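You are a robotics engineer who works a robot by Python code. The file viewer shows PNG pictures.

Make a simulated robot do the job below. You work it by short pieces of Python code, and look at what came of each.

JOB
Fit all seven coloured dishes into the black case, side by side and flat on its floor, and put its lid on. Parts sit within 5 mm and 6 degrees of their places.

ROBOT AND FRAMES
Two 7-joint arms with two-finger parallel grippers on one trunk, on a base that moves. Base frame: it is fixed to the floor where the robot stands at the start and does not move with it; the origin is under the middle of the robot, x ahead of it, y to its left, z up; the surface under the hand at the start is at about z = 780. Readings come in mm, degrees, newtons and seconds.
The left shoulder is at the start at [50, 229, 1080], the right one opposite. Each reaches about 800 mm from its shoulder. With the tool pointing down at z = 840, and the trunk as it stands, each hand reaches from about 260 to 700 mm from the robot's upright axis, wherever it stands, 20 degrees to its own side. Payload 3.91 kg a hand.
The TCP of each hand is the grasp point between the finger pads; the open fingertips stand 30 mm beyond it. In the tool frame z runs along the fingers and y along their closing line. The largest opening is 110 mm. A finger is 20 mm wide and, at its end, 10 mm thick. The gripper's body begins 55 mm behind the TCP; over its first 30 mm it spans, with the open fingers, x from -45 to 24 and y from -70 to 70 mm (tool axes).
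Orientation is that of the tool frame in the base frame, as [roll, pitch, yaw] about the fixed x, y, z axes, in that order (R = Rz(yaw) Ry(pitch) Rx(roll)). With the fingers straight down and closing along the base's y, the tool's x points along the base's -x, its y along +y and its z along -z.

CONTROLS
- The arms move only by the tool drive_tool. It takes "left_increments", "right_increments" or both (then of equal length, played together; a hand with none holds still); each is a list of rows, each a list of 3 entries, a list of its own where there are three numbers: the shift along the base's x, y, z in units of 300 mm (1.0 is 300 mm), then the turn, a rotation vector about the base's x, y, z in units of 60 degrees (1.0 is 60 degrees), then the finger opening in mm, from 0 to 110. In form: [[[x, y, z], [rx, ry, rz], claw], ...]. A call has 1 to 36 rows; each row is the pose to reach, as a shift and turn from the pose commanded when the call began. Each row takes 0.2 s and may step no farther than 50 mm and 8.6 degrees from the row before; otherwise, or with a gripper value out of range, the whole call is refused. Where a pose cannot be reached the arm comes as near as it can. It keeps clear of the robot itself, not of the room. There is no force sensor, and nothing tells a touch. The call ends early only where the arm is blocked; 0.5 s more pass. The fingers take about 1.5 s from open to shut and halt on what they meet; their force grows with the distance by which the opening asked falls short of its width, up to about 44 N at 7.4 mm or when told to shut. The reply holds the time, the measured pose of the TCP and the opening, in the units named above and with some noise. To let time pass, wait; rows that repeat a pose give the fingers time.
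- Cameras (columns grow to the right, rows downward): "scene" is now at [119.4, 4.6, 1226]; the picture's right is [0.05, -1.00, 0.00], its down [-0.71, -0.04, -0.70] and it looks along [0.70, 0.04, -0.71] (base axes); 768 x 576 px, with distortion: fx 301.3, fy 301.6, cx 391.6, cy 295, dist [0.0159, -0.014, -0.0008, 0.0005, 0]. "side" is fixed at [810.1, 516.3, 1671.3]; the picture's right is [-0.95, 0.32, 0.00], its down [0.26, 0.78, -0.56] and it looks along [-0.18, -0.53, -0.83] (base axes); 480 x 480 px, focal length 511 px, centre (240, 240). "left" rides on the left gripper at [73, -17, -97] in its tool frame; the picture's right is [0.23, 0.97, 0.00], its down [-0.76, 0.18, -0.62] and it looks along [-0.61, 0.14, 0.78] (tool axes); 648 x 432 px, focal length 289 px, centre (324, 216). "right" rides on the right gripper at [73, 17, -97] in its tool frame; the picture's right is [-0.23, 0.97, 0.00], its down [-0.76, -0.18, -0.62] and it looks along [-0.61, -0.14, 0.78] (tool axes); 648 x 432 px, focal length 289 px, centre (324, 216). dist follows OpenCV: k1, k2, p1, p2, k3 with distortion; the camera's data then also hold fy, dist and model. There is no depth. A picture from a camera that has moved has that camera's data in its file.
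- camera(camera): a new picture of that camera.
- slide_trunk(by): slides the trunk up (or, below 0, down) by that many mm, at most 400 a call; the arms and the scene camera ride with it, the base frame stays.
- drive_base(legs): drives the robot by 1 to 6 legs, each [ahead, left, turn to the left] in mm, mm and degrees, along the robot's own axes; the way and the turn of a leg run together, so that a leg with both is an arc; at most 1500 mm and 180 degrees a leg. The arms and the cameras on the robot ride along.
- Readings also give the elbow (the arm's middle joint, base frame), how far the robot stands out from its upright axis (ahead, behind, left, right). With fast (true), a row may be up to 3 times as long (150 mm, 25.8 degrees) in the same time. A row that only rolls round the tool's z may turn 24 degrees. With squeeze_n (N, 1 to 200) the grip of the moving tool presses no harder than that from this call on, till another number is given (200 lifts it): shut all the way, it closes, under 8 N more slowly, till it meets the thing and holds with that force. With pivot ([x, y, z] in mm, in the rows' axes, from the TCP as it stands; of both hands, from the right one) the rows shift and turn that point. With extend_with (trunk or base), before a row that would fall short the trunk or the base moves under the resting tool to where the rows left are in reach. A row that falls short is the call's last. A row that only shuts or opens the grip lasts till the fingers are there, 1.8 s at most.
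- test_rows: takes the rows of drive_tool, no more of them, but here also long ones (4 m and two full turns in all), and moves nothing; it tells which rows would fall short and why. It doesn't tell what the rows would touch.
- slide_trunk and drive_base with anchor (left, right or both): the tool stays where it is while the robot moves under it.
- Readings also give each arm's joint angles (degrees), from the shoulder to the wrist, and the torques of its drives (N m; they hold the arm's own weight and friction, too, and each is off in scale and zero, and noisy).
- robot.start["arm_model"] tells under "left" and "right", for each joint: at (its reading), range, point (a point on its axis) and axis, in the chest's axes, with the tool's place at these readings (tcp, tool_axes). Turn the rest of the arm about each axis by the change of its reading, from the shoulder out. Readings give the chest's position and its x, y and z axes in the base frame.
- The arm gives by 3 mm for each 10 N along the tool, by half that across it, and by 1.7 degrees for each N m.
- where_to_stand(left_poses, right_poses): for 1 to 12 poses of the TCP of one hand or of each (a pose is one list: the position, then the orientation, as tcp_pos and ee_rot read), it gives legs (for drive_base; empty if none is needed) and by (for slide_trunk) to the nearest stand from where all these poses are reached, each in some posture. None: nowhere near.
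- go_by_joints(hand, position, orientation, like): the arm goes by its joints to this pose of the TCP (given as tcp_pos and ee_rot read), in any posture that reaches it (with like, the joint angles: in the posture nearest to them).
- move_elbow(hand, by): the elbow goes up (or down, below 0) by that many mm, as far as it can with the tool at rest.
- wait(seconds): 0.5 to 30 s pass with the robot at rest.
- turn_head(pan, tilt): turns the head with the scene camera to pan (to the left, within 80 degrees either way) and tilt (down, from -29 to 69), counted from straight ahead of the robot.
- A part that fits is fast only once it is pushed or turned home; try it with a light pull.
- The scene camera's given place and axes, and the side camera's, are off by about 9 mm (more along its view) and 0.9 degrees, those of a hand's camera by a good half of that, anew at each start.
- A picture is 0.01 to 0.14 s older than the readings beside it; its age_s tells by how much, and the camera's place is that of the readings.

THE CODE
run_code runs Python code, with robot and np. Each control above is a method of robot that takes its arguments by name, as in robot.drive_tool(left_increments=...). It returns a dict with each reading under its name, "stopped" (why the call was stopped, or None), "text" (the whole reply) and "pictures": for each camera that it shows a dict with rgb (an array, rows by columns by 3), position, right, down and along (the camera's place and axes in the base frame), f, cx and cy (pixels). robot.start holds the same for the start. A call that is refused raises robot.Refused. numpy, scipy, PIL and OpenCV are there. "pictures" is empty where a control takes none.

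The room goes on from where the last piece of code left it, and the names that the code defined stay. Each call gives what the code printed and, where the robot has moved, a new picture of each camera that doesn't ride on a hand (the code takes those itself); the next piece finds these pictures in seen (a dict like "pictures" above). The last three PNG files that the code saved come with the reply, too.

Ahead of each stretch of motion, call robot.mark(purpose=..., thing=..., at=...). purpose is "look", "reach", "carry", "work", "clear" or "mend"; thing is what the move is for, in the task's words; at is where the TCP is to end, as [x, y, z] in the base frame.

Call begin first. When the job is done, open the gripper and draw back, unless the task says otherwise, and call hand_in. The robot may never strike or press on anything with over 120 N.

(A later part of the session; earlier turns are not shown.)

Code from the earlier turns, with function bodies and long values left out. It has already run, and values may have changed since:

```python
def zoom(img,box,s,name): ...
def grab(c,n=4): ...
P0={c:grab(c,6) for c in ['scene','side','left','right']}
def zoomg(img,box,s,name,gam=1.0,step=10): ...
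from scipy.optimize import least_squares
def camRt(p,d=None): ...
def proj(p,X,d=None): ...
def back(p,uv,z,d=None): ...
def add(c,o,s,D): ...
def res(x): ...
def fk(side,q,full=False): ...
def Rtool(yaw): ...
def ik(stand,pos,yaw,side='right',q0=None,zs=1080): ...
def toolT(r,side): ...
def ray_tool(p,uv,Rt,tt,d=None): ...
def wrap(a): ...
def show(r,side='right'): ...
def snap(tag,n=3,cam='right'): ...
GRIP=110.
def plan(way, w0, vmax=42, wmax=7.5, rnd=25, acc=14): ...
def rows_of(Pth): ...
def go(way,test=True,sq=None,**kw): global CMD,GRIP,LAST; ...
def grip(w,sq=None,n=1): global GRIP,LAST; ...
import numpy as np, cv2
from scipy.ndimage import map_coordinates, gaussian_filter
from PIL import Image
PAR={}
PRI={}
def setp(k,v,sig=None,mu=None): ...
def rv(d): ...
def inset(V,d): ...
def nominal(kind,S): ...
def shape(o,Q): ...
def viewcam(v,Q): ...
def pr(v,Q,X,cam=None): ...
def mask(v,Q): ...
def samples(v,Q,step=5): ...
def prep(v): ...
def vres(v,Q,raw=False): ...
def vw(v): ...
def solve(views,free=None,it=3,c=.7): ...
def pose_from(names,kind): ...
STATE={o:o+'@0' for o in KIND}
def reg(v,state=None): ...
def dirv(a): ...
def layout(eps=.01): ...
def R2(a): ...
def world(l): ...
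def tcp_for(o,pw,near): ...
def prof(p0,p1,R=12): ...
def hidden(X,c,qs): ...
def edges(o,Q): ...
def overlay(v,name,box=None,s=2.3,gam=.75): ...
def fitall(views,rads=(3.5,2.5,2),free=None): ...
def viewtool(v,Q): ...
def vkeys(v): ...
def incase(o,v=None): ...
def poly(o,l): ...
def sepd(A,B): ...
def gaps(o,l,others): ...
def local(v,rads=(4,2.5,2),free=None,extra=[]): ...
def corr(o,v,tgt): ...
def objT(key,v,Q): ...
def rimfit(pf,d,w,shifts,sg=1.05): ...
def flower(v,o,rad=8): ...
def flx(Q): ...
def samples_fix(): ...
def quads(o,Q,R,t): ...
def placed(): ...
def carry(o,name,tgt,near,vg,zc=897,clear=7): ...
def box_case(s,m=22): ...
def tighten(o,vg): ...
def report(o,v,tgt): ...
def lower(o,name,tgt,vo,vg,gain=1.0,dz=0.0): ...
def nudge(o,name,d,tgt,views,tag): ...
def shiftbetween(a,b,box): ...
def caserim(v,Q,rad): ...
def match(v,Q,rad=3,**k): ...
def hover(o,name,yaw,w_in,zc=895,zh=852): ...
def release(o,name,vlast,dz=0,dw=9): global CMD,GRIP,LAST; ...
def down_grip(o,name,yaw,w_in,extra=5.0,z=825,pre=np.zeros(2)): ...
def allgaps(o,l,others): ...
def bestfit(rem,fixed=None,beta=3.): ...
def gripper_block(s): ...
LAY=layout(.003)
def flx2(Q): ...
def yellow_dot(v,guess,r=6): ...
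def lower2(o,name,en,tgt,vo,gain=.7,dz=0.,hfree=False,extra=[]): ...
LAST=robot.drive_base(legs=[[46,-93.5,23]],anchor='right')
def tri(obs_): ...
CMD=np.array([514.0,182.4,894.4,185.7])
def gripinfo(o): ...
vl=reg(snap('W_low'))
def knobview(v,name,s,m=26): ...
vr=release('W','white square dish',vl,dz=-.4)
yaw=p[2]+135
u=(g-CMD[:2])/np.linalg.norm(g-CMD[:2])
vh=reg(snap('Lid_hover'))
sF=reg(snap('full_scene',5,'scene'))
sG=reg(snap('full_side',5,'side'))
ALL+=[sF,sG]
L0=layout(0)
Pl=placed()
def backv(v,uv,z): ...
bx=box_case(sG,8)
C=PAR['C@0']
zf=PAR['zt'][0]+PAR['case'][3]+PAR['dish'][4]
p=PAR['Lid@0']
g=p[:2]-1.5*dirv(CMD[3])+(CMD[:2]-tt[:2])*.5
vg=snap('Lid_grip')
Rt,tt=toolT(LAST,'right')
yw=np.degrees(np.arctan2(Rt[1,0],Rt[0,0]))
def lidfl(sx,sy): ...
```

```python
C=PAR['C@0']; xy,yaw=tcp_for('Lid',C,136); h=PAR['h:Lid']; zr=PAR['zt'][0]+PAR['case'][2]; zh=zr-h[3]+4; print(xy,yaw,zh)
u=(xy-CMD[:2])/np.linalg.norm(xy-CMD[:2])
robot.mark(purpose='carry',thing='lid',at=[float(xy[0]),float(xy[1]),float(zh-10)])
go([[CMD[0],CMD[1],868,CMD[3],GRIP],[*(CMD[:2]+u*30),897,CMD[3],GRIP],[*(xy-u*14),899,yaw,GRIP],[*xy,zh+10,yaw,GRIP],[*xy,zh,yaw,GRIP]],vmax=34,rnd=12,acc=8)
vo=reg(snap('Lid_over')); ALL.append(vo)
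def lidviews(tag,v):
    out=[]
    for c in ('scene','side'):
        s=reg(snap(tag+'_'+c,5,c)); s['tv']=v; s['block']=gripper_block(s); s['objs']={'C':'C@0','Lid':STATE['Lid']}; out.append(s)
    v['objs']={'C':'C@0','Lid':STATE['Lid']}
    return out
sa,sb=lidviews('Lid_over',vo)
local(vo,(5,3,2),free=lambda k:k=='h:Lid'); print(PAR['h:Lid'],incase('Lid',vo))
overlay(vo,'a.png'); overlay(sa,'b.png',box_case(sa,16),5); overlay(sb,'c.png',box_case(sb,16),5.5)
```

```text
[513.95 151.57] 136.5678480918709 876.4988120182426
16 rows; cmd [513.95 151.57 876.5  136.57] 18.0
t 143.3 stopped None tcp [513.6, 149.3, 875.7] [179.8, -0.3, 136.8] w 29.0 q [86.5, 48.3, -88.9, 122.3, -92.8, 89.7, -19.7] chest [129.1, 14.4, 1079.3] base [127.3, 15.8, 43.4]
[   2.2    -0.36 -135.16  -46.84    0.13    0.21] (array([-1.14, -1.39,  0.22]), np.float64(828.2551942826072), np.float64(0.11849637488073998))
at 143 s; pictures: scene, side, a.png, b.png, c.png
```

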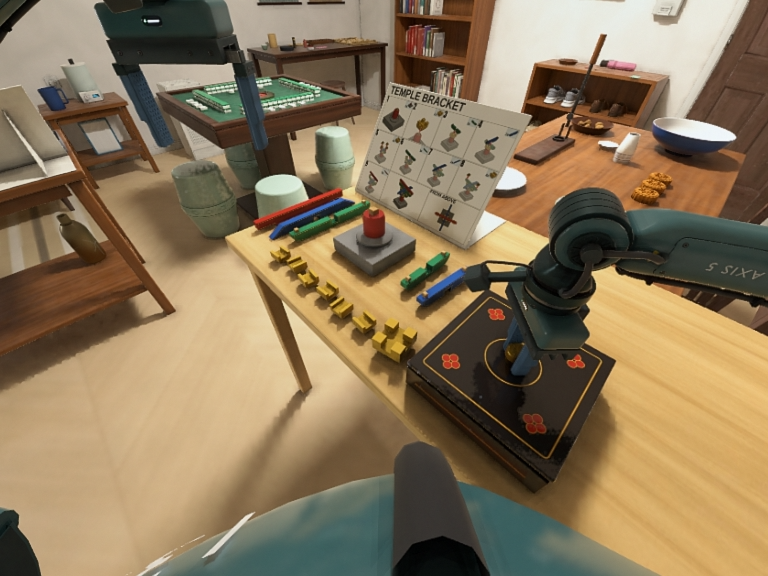

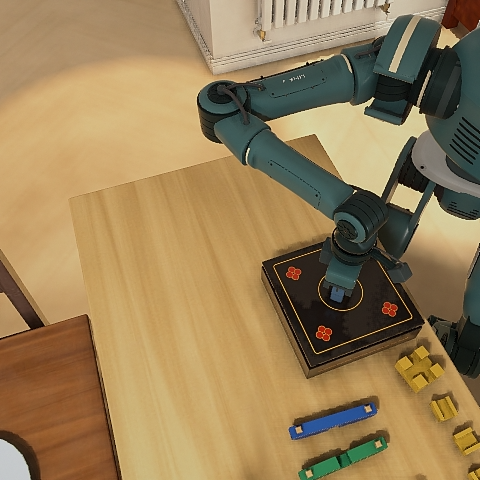

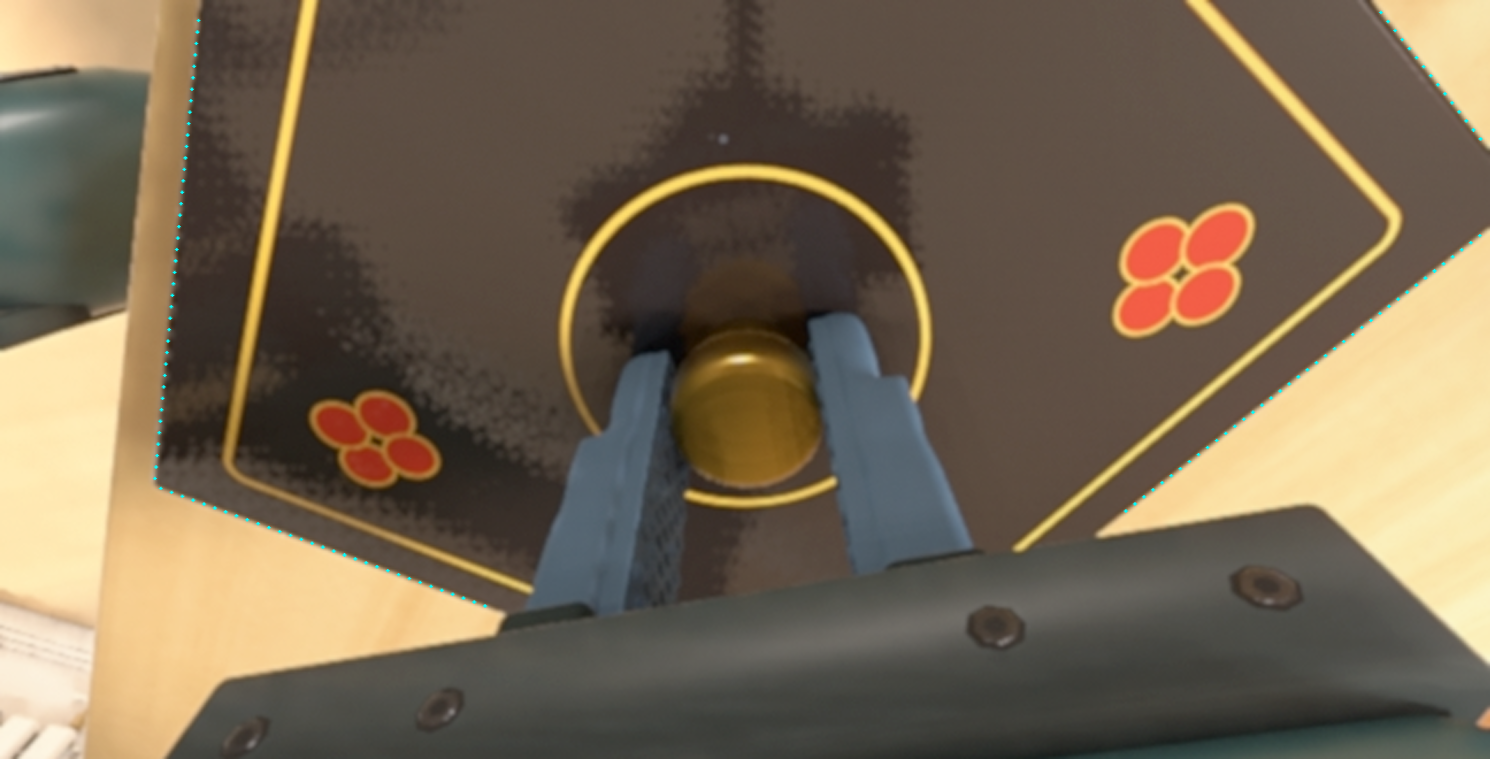

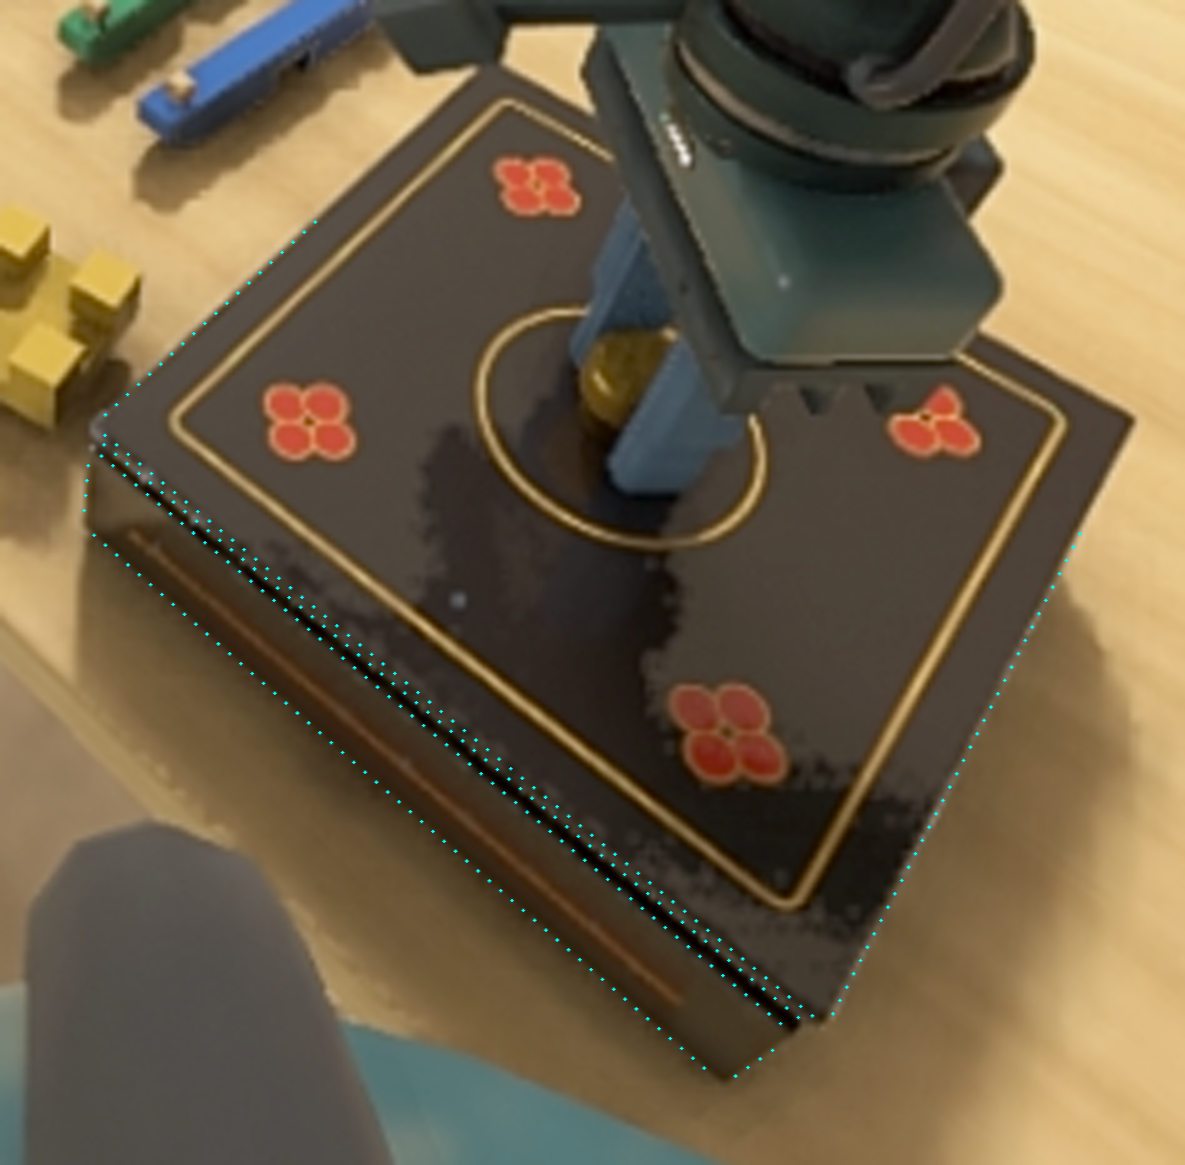

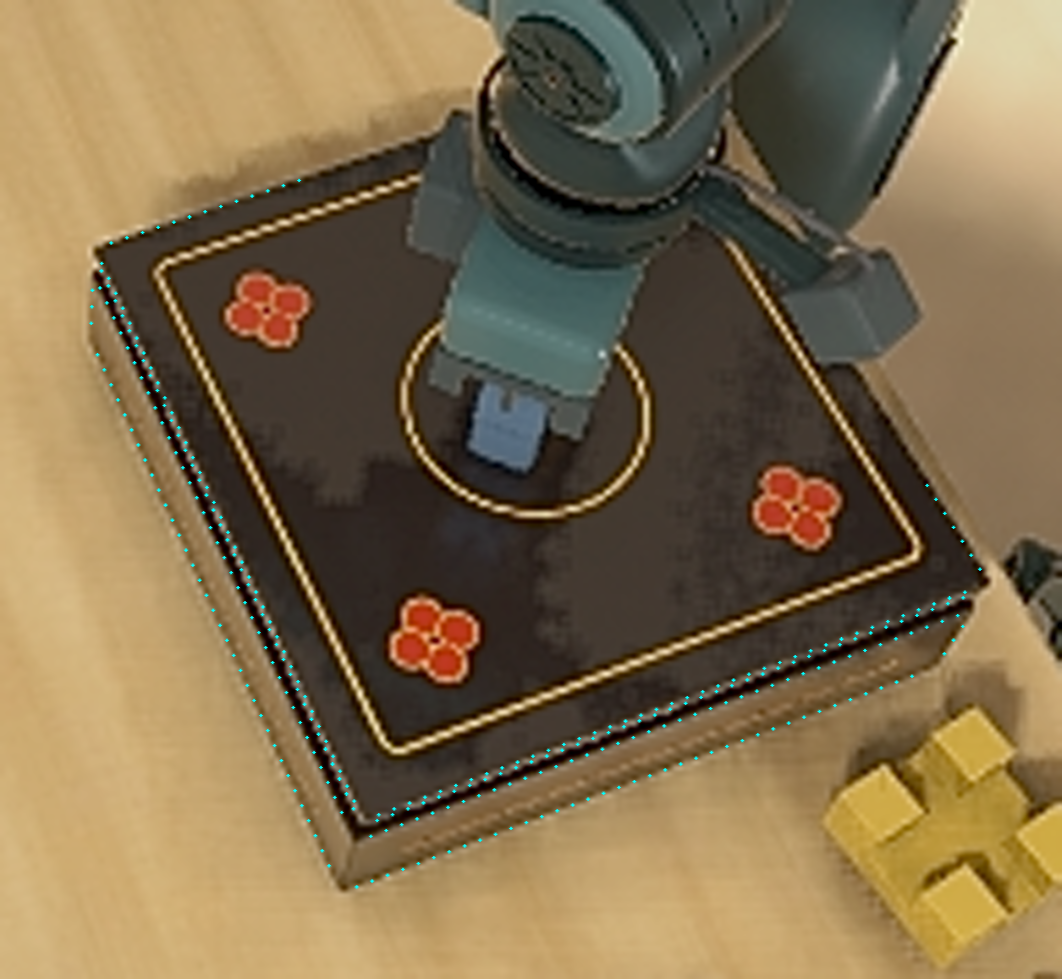

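```python
def lid_flower(v,sx,sy,rad=3):
    R,t=objT(v['objs']['Lid'],v,PAR); X=R@np.array([sx*64.1,sy*64.1,PAR['lid'][1]])+t; u0=pr(v,PAR,X[None])[0]
    H,W=v['rgb'].shape[:2]
    if not(12<u0[0]<W-12 and 12<u0[1]<H-12): return None
    gx=np.arange(-15,15.1,.7); G=np.array([(a,b) for a in gx for b in gx if np.hypot(a,b)<=15]); U=pr(v,PAR,X+np.c_[G,0*G[:,0]]@R.T)-.5
    ch=gaussian_filter(v['rgb'][...,0].astype(np.float32),.5); c=np.zeros(2)
    for rng,st in ((rad,.5),(.5,.1)):   # the flower is the same when turned by half a turn
        dl=np.array([(a,b) for a in np.arange(-rng,rng+1e-6,st) for b in np.arange(-rng,rng+1e-6,st)])+c
        Pn=U[None]+dl[:,None]; val=map_coordinates(ch,[Pn[...,1],Pn[...,0]],order=1,mode='nearest'); val-=val.mean(1,keepdims=True)
        s=(val*val[:,::-1]).sum(1)/(val*val).sum(1); c=dl[s.argmax()]
    return (u0+c,s.max()) if s.max()>.9 and val[s.argmax()].std()>25 else None
def lid_pts(v):
    v['pts']=[]
    for sx in(1,-1):
        for sy in(1,-1):
            f=lid_flower(v,sx,sy)
            if f: v['pts'].append(('Lid',lidfl2(sx,sy),f[0],.25 if v['name']!='right' else .5))
    print(v['tag'],len(v['pts']),'flowers')
def lidfl2(sx,sy): return lambda Q: np.array([sx*64.1,sy*64.1,Q['lid'][1]])
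def lid_fit(v,sa,sb,rads=(2.5,2)):
    vs=[v,sa,sb]
    for x in vs: lid_pts(x)
    for rad in rads:
        for x in vs:
            match(x,PAR,rad)
            if x is not v: x['M']=[e for e in x['M'] if (e['o']=='C' and e['nm'] in('ob','ov')) or (e['o']=='Lid' and e['nm']=='ot' and not e['front'])]
        solve(vs,free=lambda k:k.startswith('v:') or k=='h:Lid',it=3,c=.6)
    print('held',PAR['h:Lid'],'view',PAR['v:'+v['tag']],PAR['v:'+sa['tag']]); l,z,tl=incase('Lid',v)
    print('lid in case',l,'top above rim',round(z+PAR['lid'][1]-zr,2),'tilt',round(tl,2),'tool-cmd',viewtool(v,PAR)[1]-CMD[:3])
    for x in vs: print('   ',vres(x,PAR)[-2*len(x['pts']):])
    return l,z
PRI['v:Lid_over'][1][:]=[.9,.9,.9,.1,.1,.15]
l,z=lid_fit(vo,sa,sb)
```

```text
Lid_over 2 flowers
Lid_over_scene 2 flowers
Lid_over_side 3 flowers
held [   2.22   -0.32 -135.15  -46.81    0.12    0.27] view [-0.29  0.7   1.66  0.01 -0.    0.02] [ 0.1  -0.13 -0.17 -0.02  0.01 -0.04]
lid in case [-1.46 -0.69  0.25] top above rim 16.39 tilt 0.08 tool-cmd [-1.19 -1.13  0.24]
    [-2.53  0.15  1.   -0.29]
    [0.11 0.17 0.1  0.13]
    [-0.01  0.    0.17  0.09 -0.23  0.06]
at 143 s; pictures: none, as the robot has not moved
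```

```python
T=CMD+[1.0,.8,-11.0,-.25]
robot.mark(purpose='carry',thing='lid',at=[float(x) for x in T[:3]])
go([[T[0],T[1],CMD[2]-1.2,T[3],GRIP],[*T,GRIP]],vmax=2.8,acc=1.8,rnd=.4)
print(LAST['right_joint torques'])
v=reg(snap('Lid_down')); sa,sb=lidviews('Lid_down',v); PRI['v:Lid_down'][1][:]=[.9,.9,.9,.1,.1,.15]
l,z=lid_fit(v,sa,sb)
zoomg(sa['rgb'],box_case(sa,12),5,'a.png',.6,20); zoomg(sb['rgb'],box_case(sb,12),6,'b.png',.6,20)
```

```text
6 rows; cmd [514.95 152.37 865.5  136.32] 18.0
t 144.7 stopped None tcp [515.5, 151.5, 866.8] [179.9, -0.5, 136.4] w 29.0 q [85.5, 48.1, -89.5, 121.7, -94.1, 88.9, -19.6] chest [128.9, 14.3, 1079.4] base [127.3, 15.8, 43.4]
[12.48, 1.06, 6.93, 0.44, 0.04, -0.01, -0.03]
Lid_down 2 flowers
Lid_down_scene 2 flowers
Lid_down_side 3 flowers
held [   2.28   -0.24 -135.12  -46.83    0.08    0.24] view [-0.42  0.15  1.3   0.   -0.01 -0.01] [ 0.06 -0.09 -0.09 -0.02  0.01 -0.02]
lid in case [ 0.31  0.76 -0.19] top above rim 7.47 tilt 0.16 tool-cmd [-0.35 -0.45  2.34]
    [-2.62  0.08  0.91 -0.27]
    [0.08 0.13 0.07 0.12]
    [ 0.01  0.06  0.02  0.05 -0.14  0.04]
at 145 s; pictures: scene, side, a.png, b.png
```

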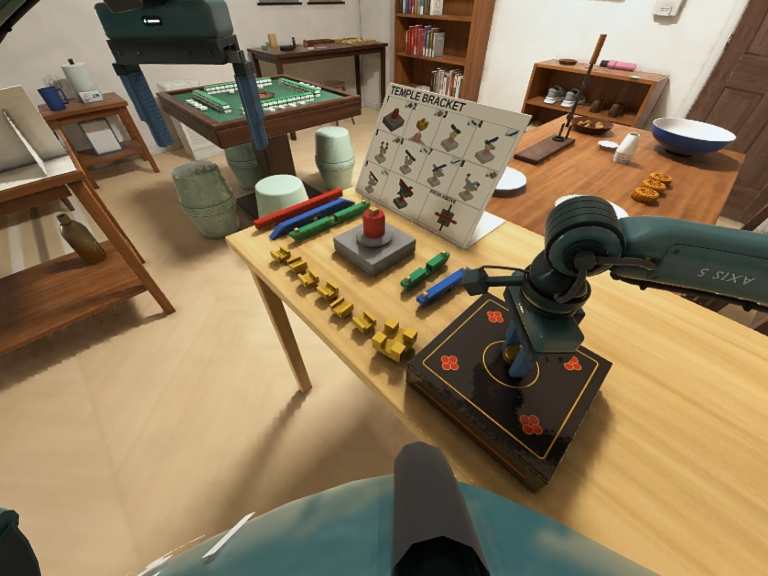

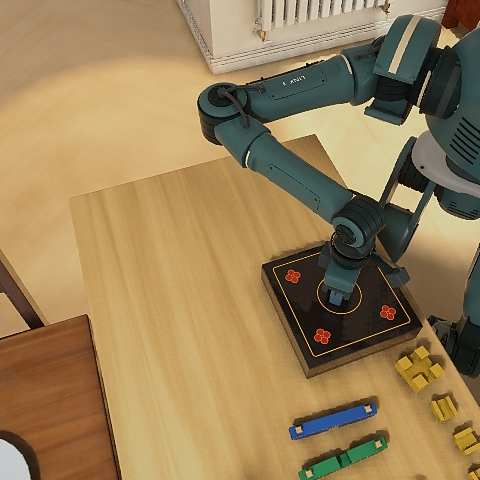

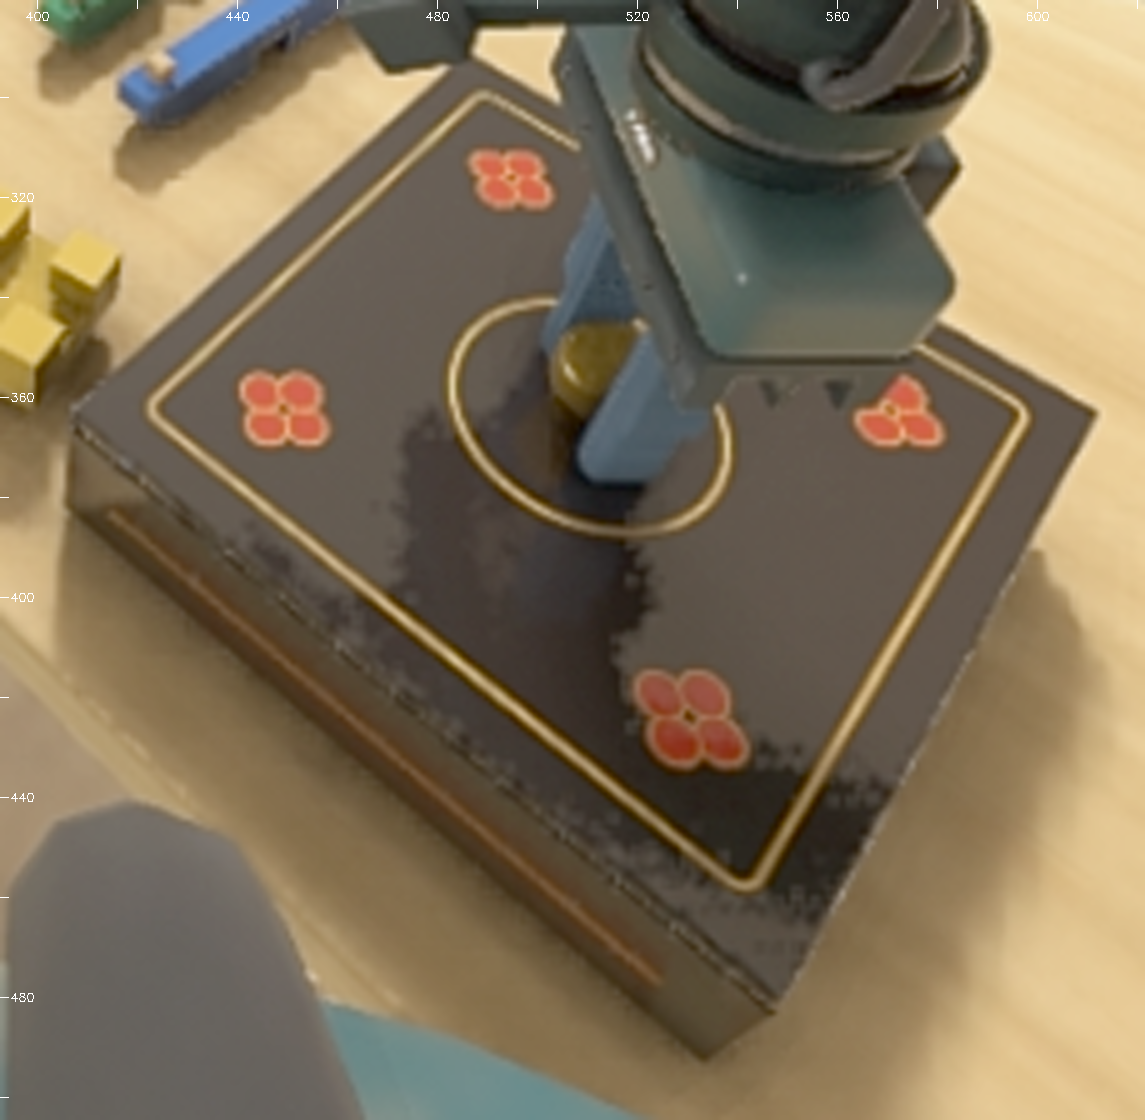

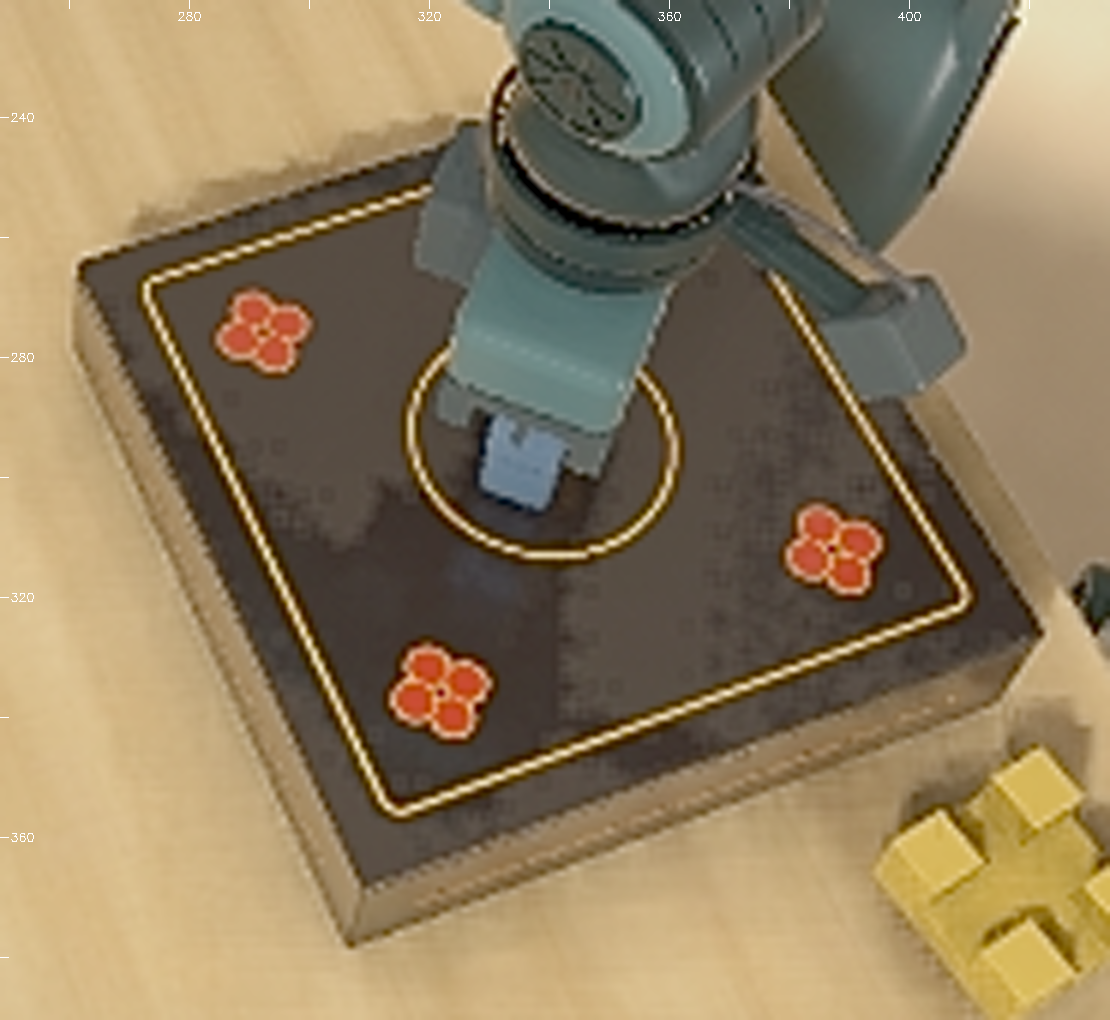

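```python
robot.mark(purpose='work',thing='lid',at=[float(CMD[0]),float(CMD[1]),866.5])
z0=CMD[2]
go([[CMD[0],CMD[1],z0-6.5,CMD[3],GRIP]],vmax=3,acc=2,rnd=0)
print(LAST['right_joint torques'])
v=reg(snap('Lid_press')); sa,sb=lidviews('Lid_press',v); PRI['v:Lid_press'][1][:]=[.9,.9,.9,.2,.2,.15]
l,z=lid_fit(v,sa,sb)
```

```text
4 rows; cmd [514.95 152.37 859.   136.32] 18.0
t 145.6 stopped None tcp [515.5, 151.5, 866.8] [179.9, -0.5, 136.4] w 29.0 q [85.3, 48.0, -89.4, 121.4, -94.1, 88.9, -19.7] chest [128.5, 14.1, 1080.0] base [127.3, 15.7, 43.4]
[7.31, 0.59, 4.16, 0.78, -0.04, -0.74, 0.08]
Lid_press 2 flowers
Lid_press_scene 2 flowers
Lid_press_side 3 flowers
held [   2.29   -0.27 -135.14  -46.83    0.1     0.26] view [-0.49  0.18  1.34  0.   -0.02 -0.02] [ 0.11 -0.08 -0.1  -0.01  0.   -0.03]
lid in case [ 0.32  0.82 -0.21] top above rim 7.47 tilt 0.13 tool-cmd [-0.37 -0.42  8.83]
    [-2.56  0.08  0.89 -0.33]
    [0.06 0.15 0.11 0.09]
    [ 0.05  0.    0.04  0.12 -0.16  0.03]
at 146 s; pictures: scene, side
```

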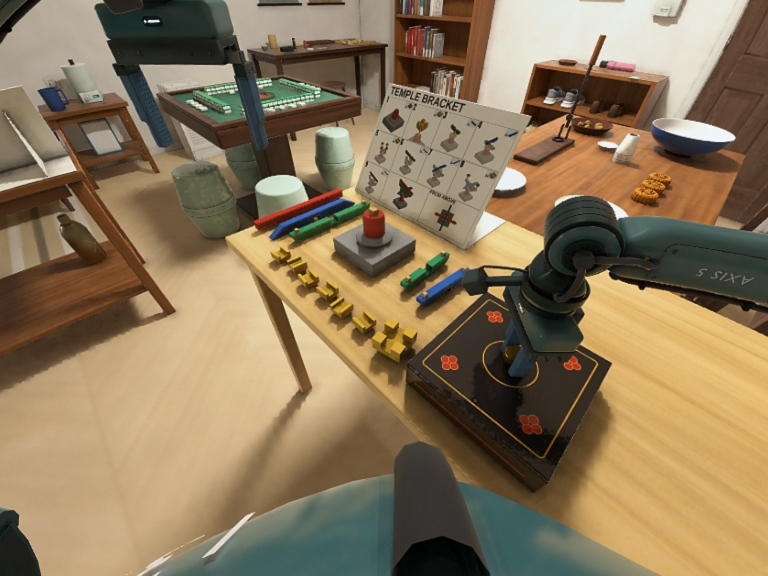

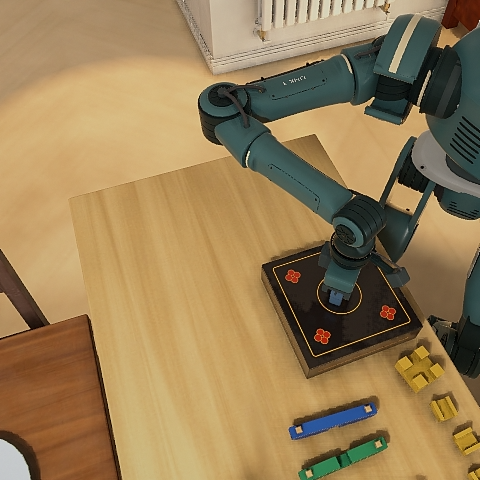

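```python
robot.mark(purpose='clear',thing='lid',at=[590.,-40.,985.])
s=[0,0,7.0/300]
LAST=robot.drive_tool(right_increments=[[[0,0,3.5/300],[0,0,0],18.],[s,[0,0,0],18.],[s,[0,0,0],56.]]); CMD=CMD+[0,0,7,0]; GRIP=56.; show(LAST)
go([[CMD[0],CMD[1],925,CMD[3],70],[590,-40,985,CMD[3],110]],rnd=20,acc=12)
setp('o:Lid',np.r_[world(np.array([.3,.8,-.2])),2.5,0,0],[3,3,3,5,2,2]); STATE['Lid']='o:Lid'
fin=[]
for c in ('scene','side'):
    s=reg(snap('end_'+c,5,c)); s['block']=gripper_block(s); s['objs']={'C':'C@0','Lid':'o:Lid'}; lid_pts(s); fin.append(s)
for rad in (2.5,2):
    for x in fin:
        match(x,PAR,rad); x['M']=[e for e in x['M'] if (e['o']=='C' and e['nm'] in('ob','ov')) or (e['o']=='Lid' and e['nm']=='ot' and not e['front'])]
    solve(fin,free=lambda k:k.startswith('v:') or k=='o:Lid',it=3,c=.6)
l,z,tl=incase('Lid'); print('lid in case',l,'top above rim',z+PAR['lid'][1]-zr,'tilt',tl)
zoomg(fin[0]['rgb'],box_case(fin[0],12),5,'a.png',.6,20)
a=P0['side']['rgb']; b=fin[1]['rgb']
Image.fromarray(cv2.resize(np.hstack([a,b]),None,fx=1.5,fy=1.5,interpolation=cv2.INTER_CUBIC)).save('b.png')
```

```text
t 146.7 stopped None tcp [514.5, 154.0, 866.2] [179.9, -0.5, 136.4] w 55.8 q [85.3, 47.8, -89.4, 121.4, -94.2, 88.9, -19.6] chest [128.6, 12.6, 1081.2] base [127.3, 15.9, 43.4]
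11 rows; cmd [590.   -40.   985.   136.32] 110.0
t 149.2 stopped None tcp [589.8, -39.2, 986.3] [179.7, 0.0, 136.4] w 109.5 q [96.9, 88.5, -75.6, 130.0, -76.0, 105.8, -49.7] chest [129.3, 13.3, 1078.9] base [127.3, 15.8, 43.4]
end_scene 4 flowers
end_side 4 flowers
lid in case [ 0.44  1.08 -0.21] top above rim 8.091177872227831 tilt 0.11035652328490024
at 149 s; pictures: scene, side, a.png, b.png
```

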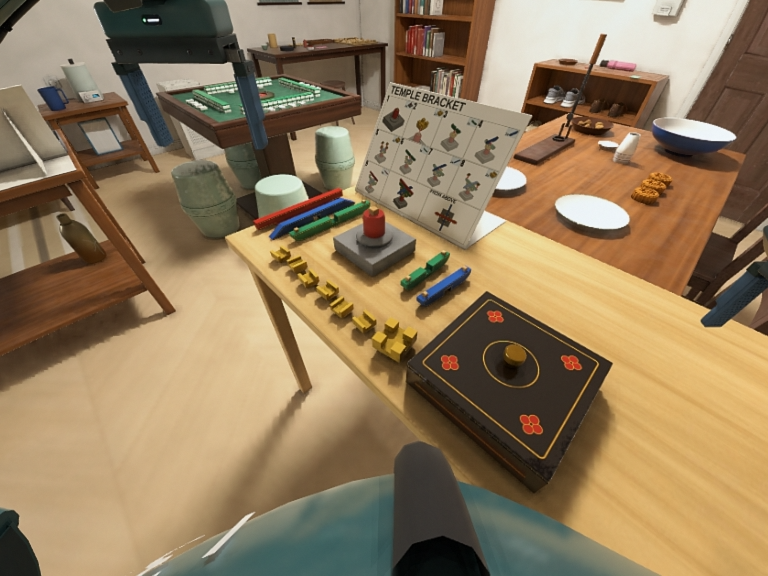

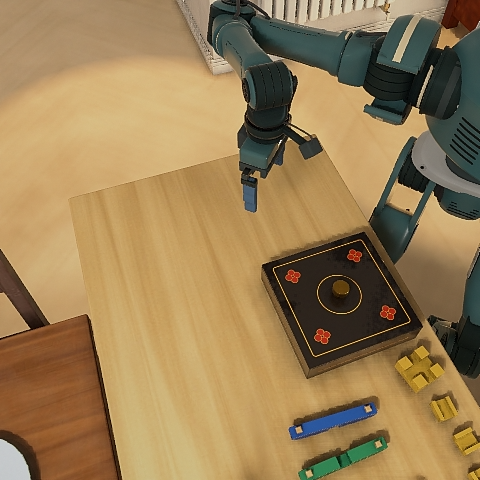

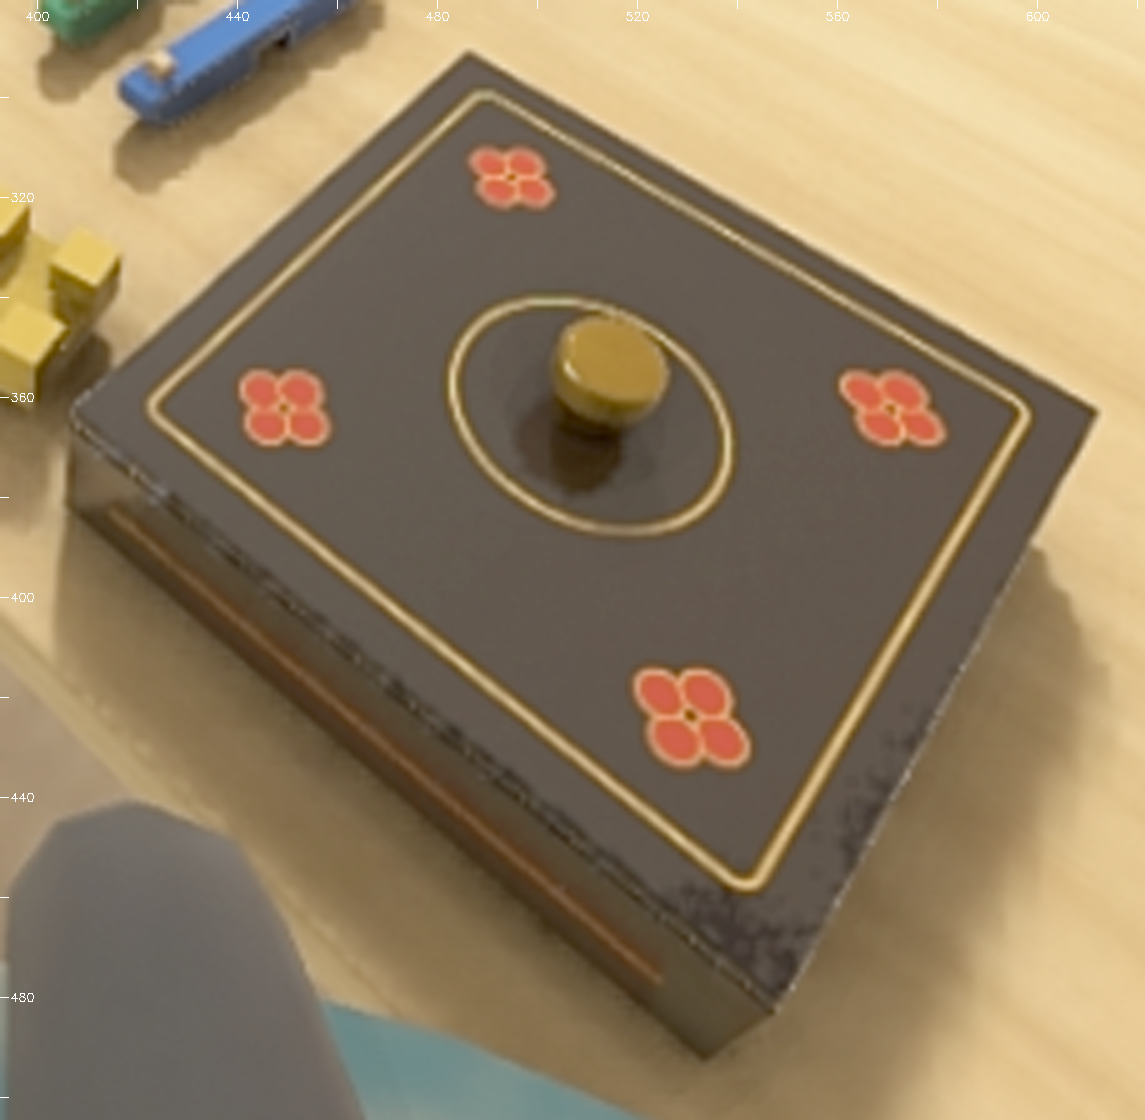

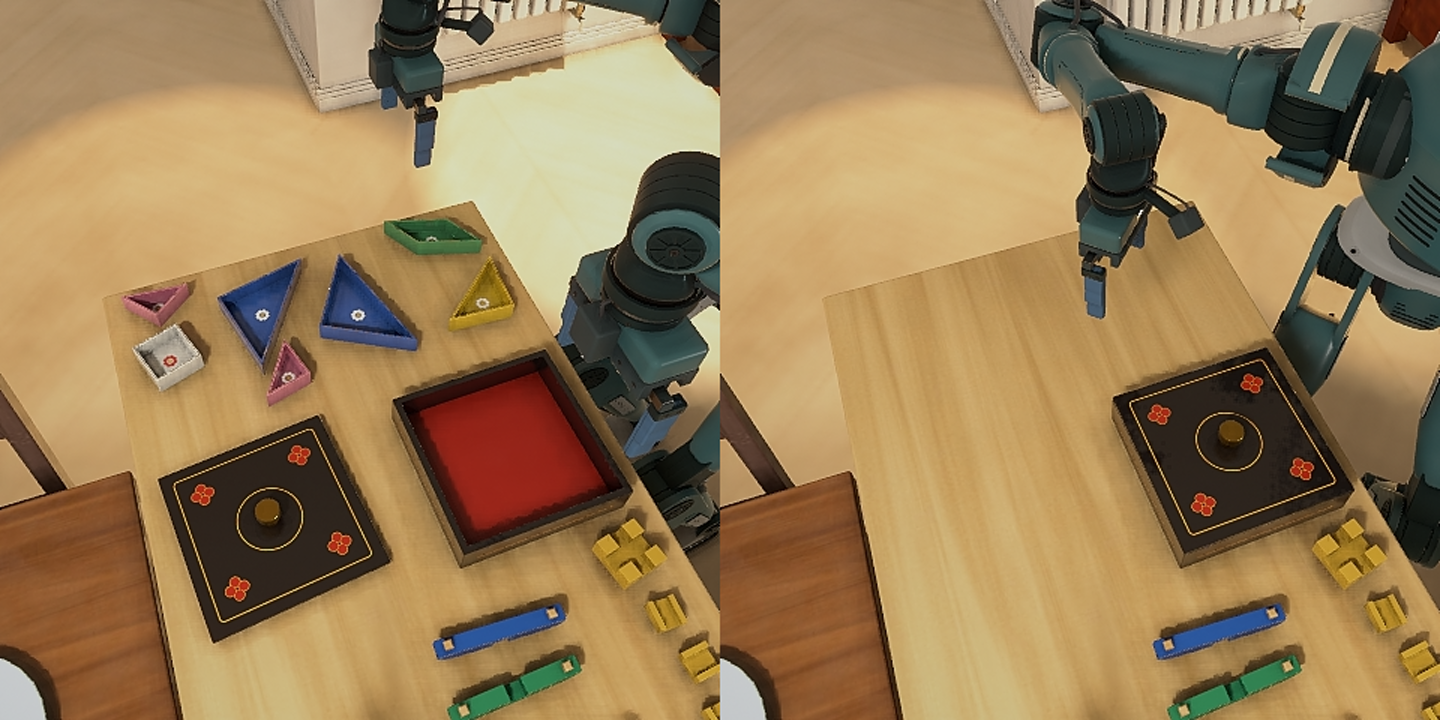

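Request:
hand_in()

```text
Handed in.
```

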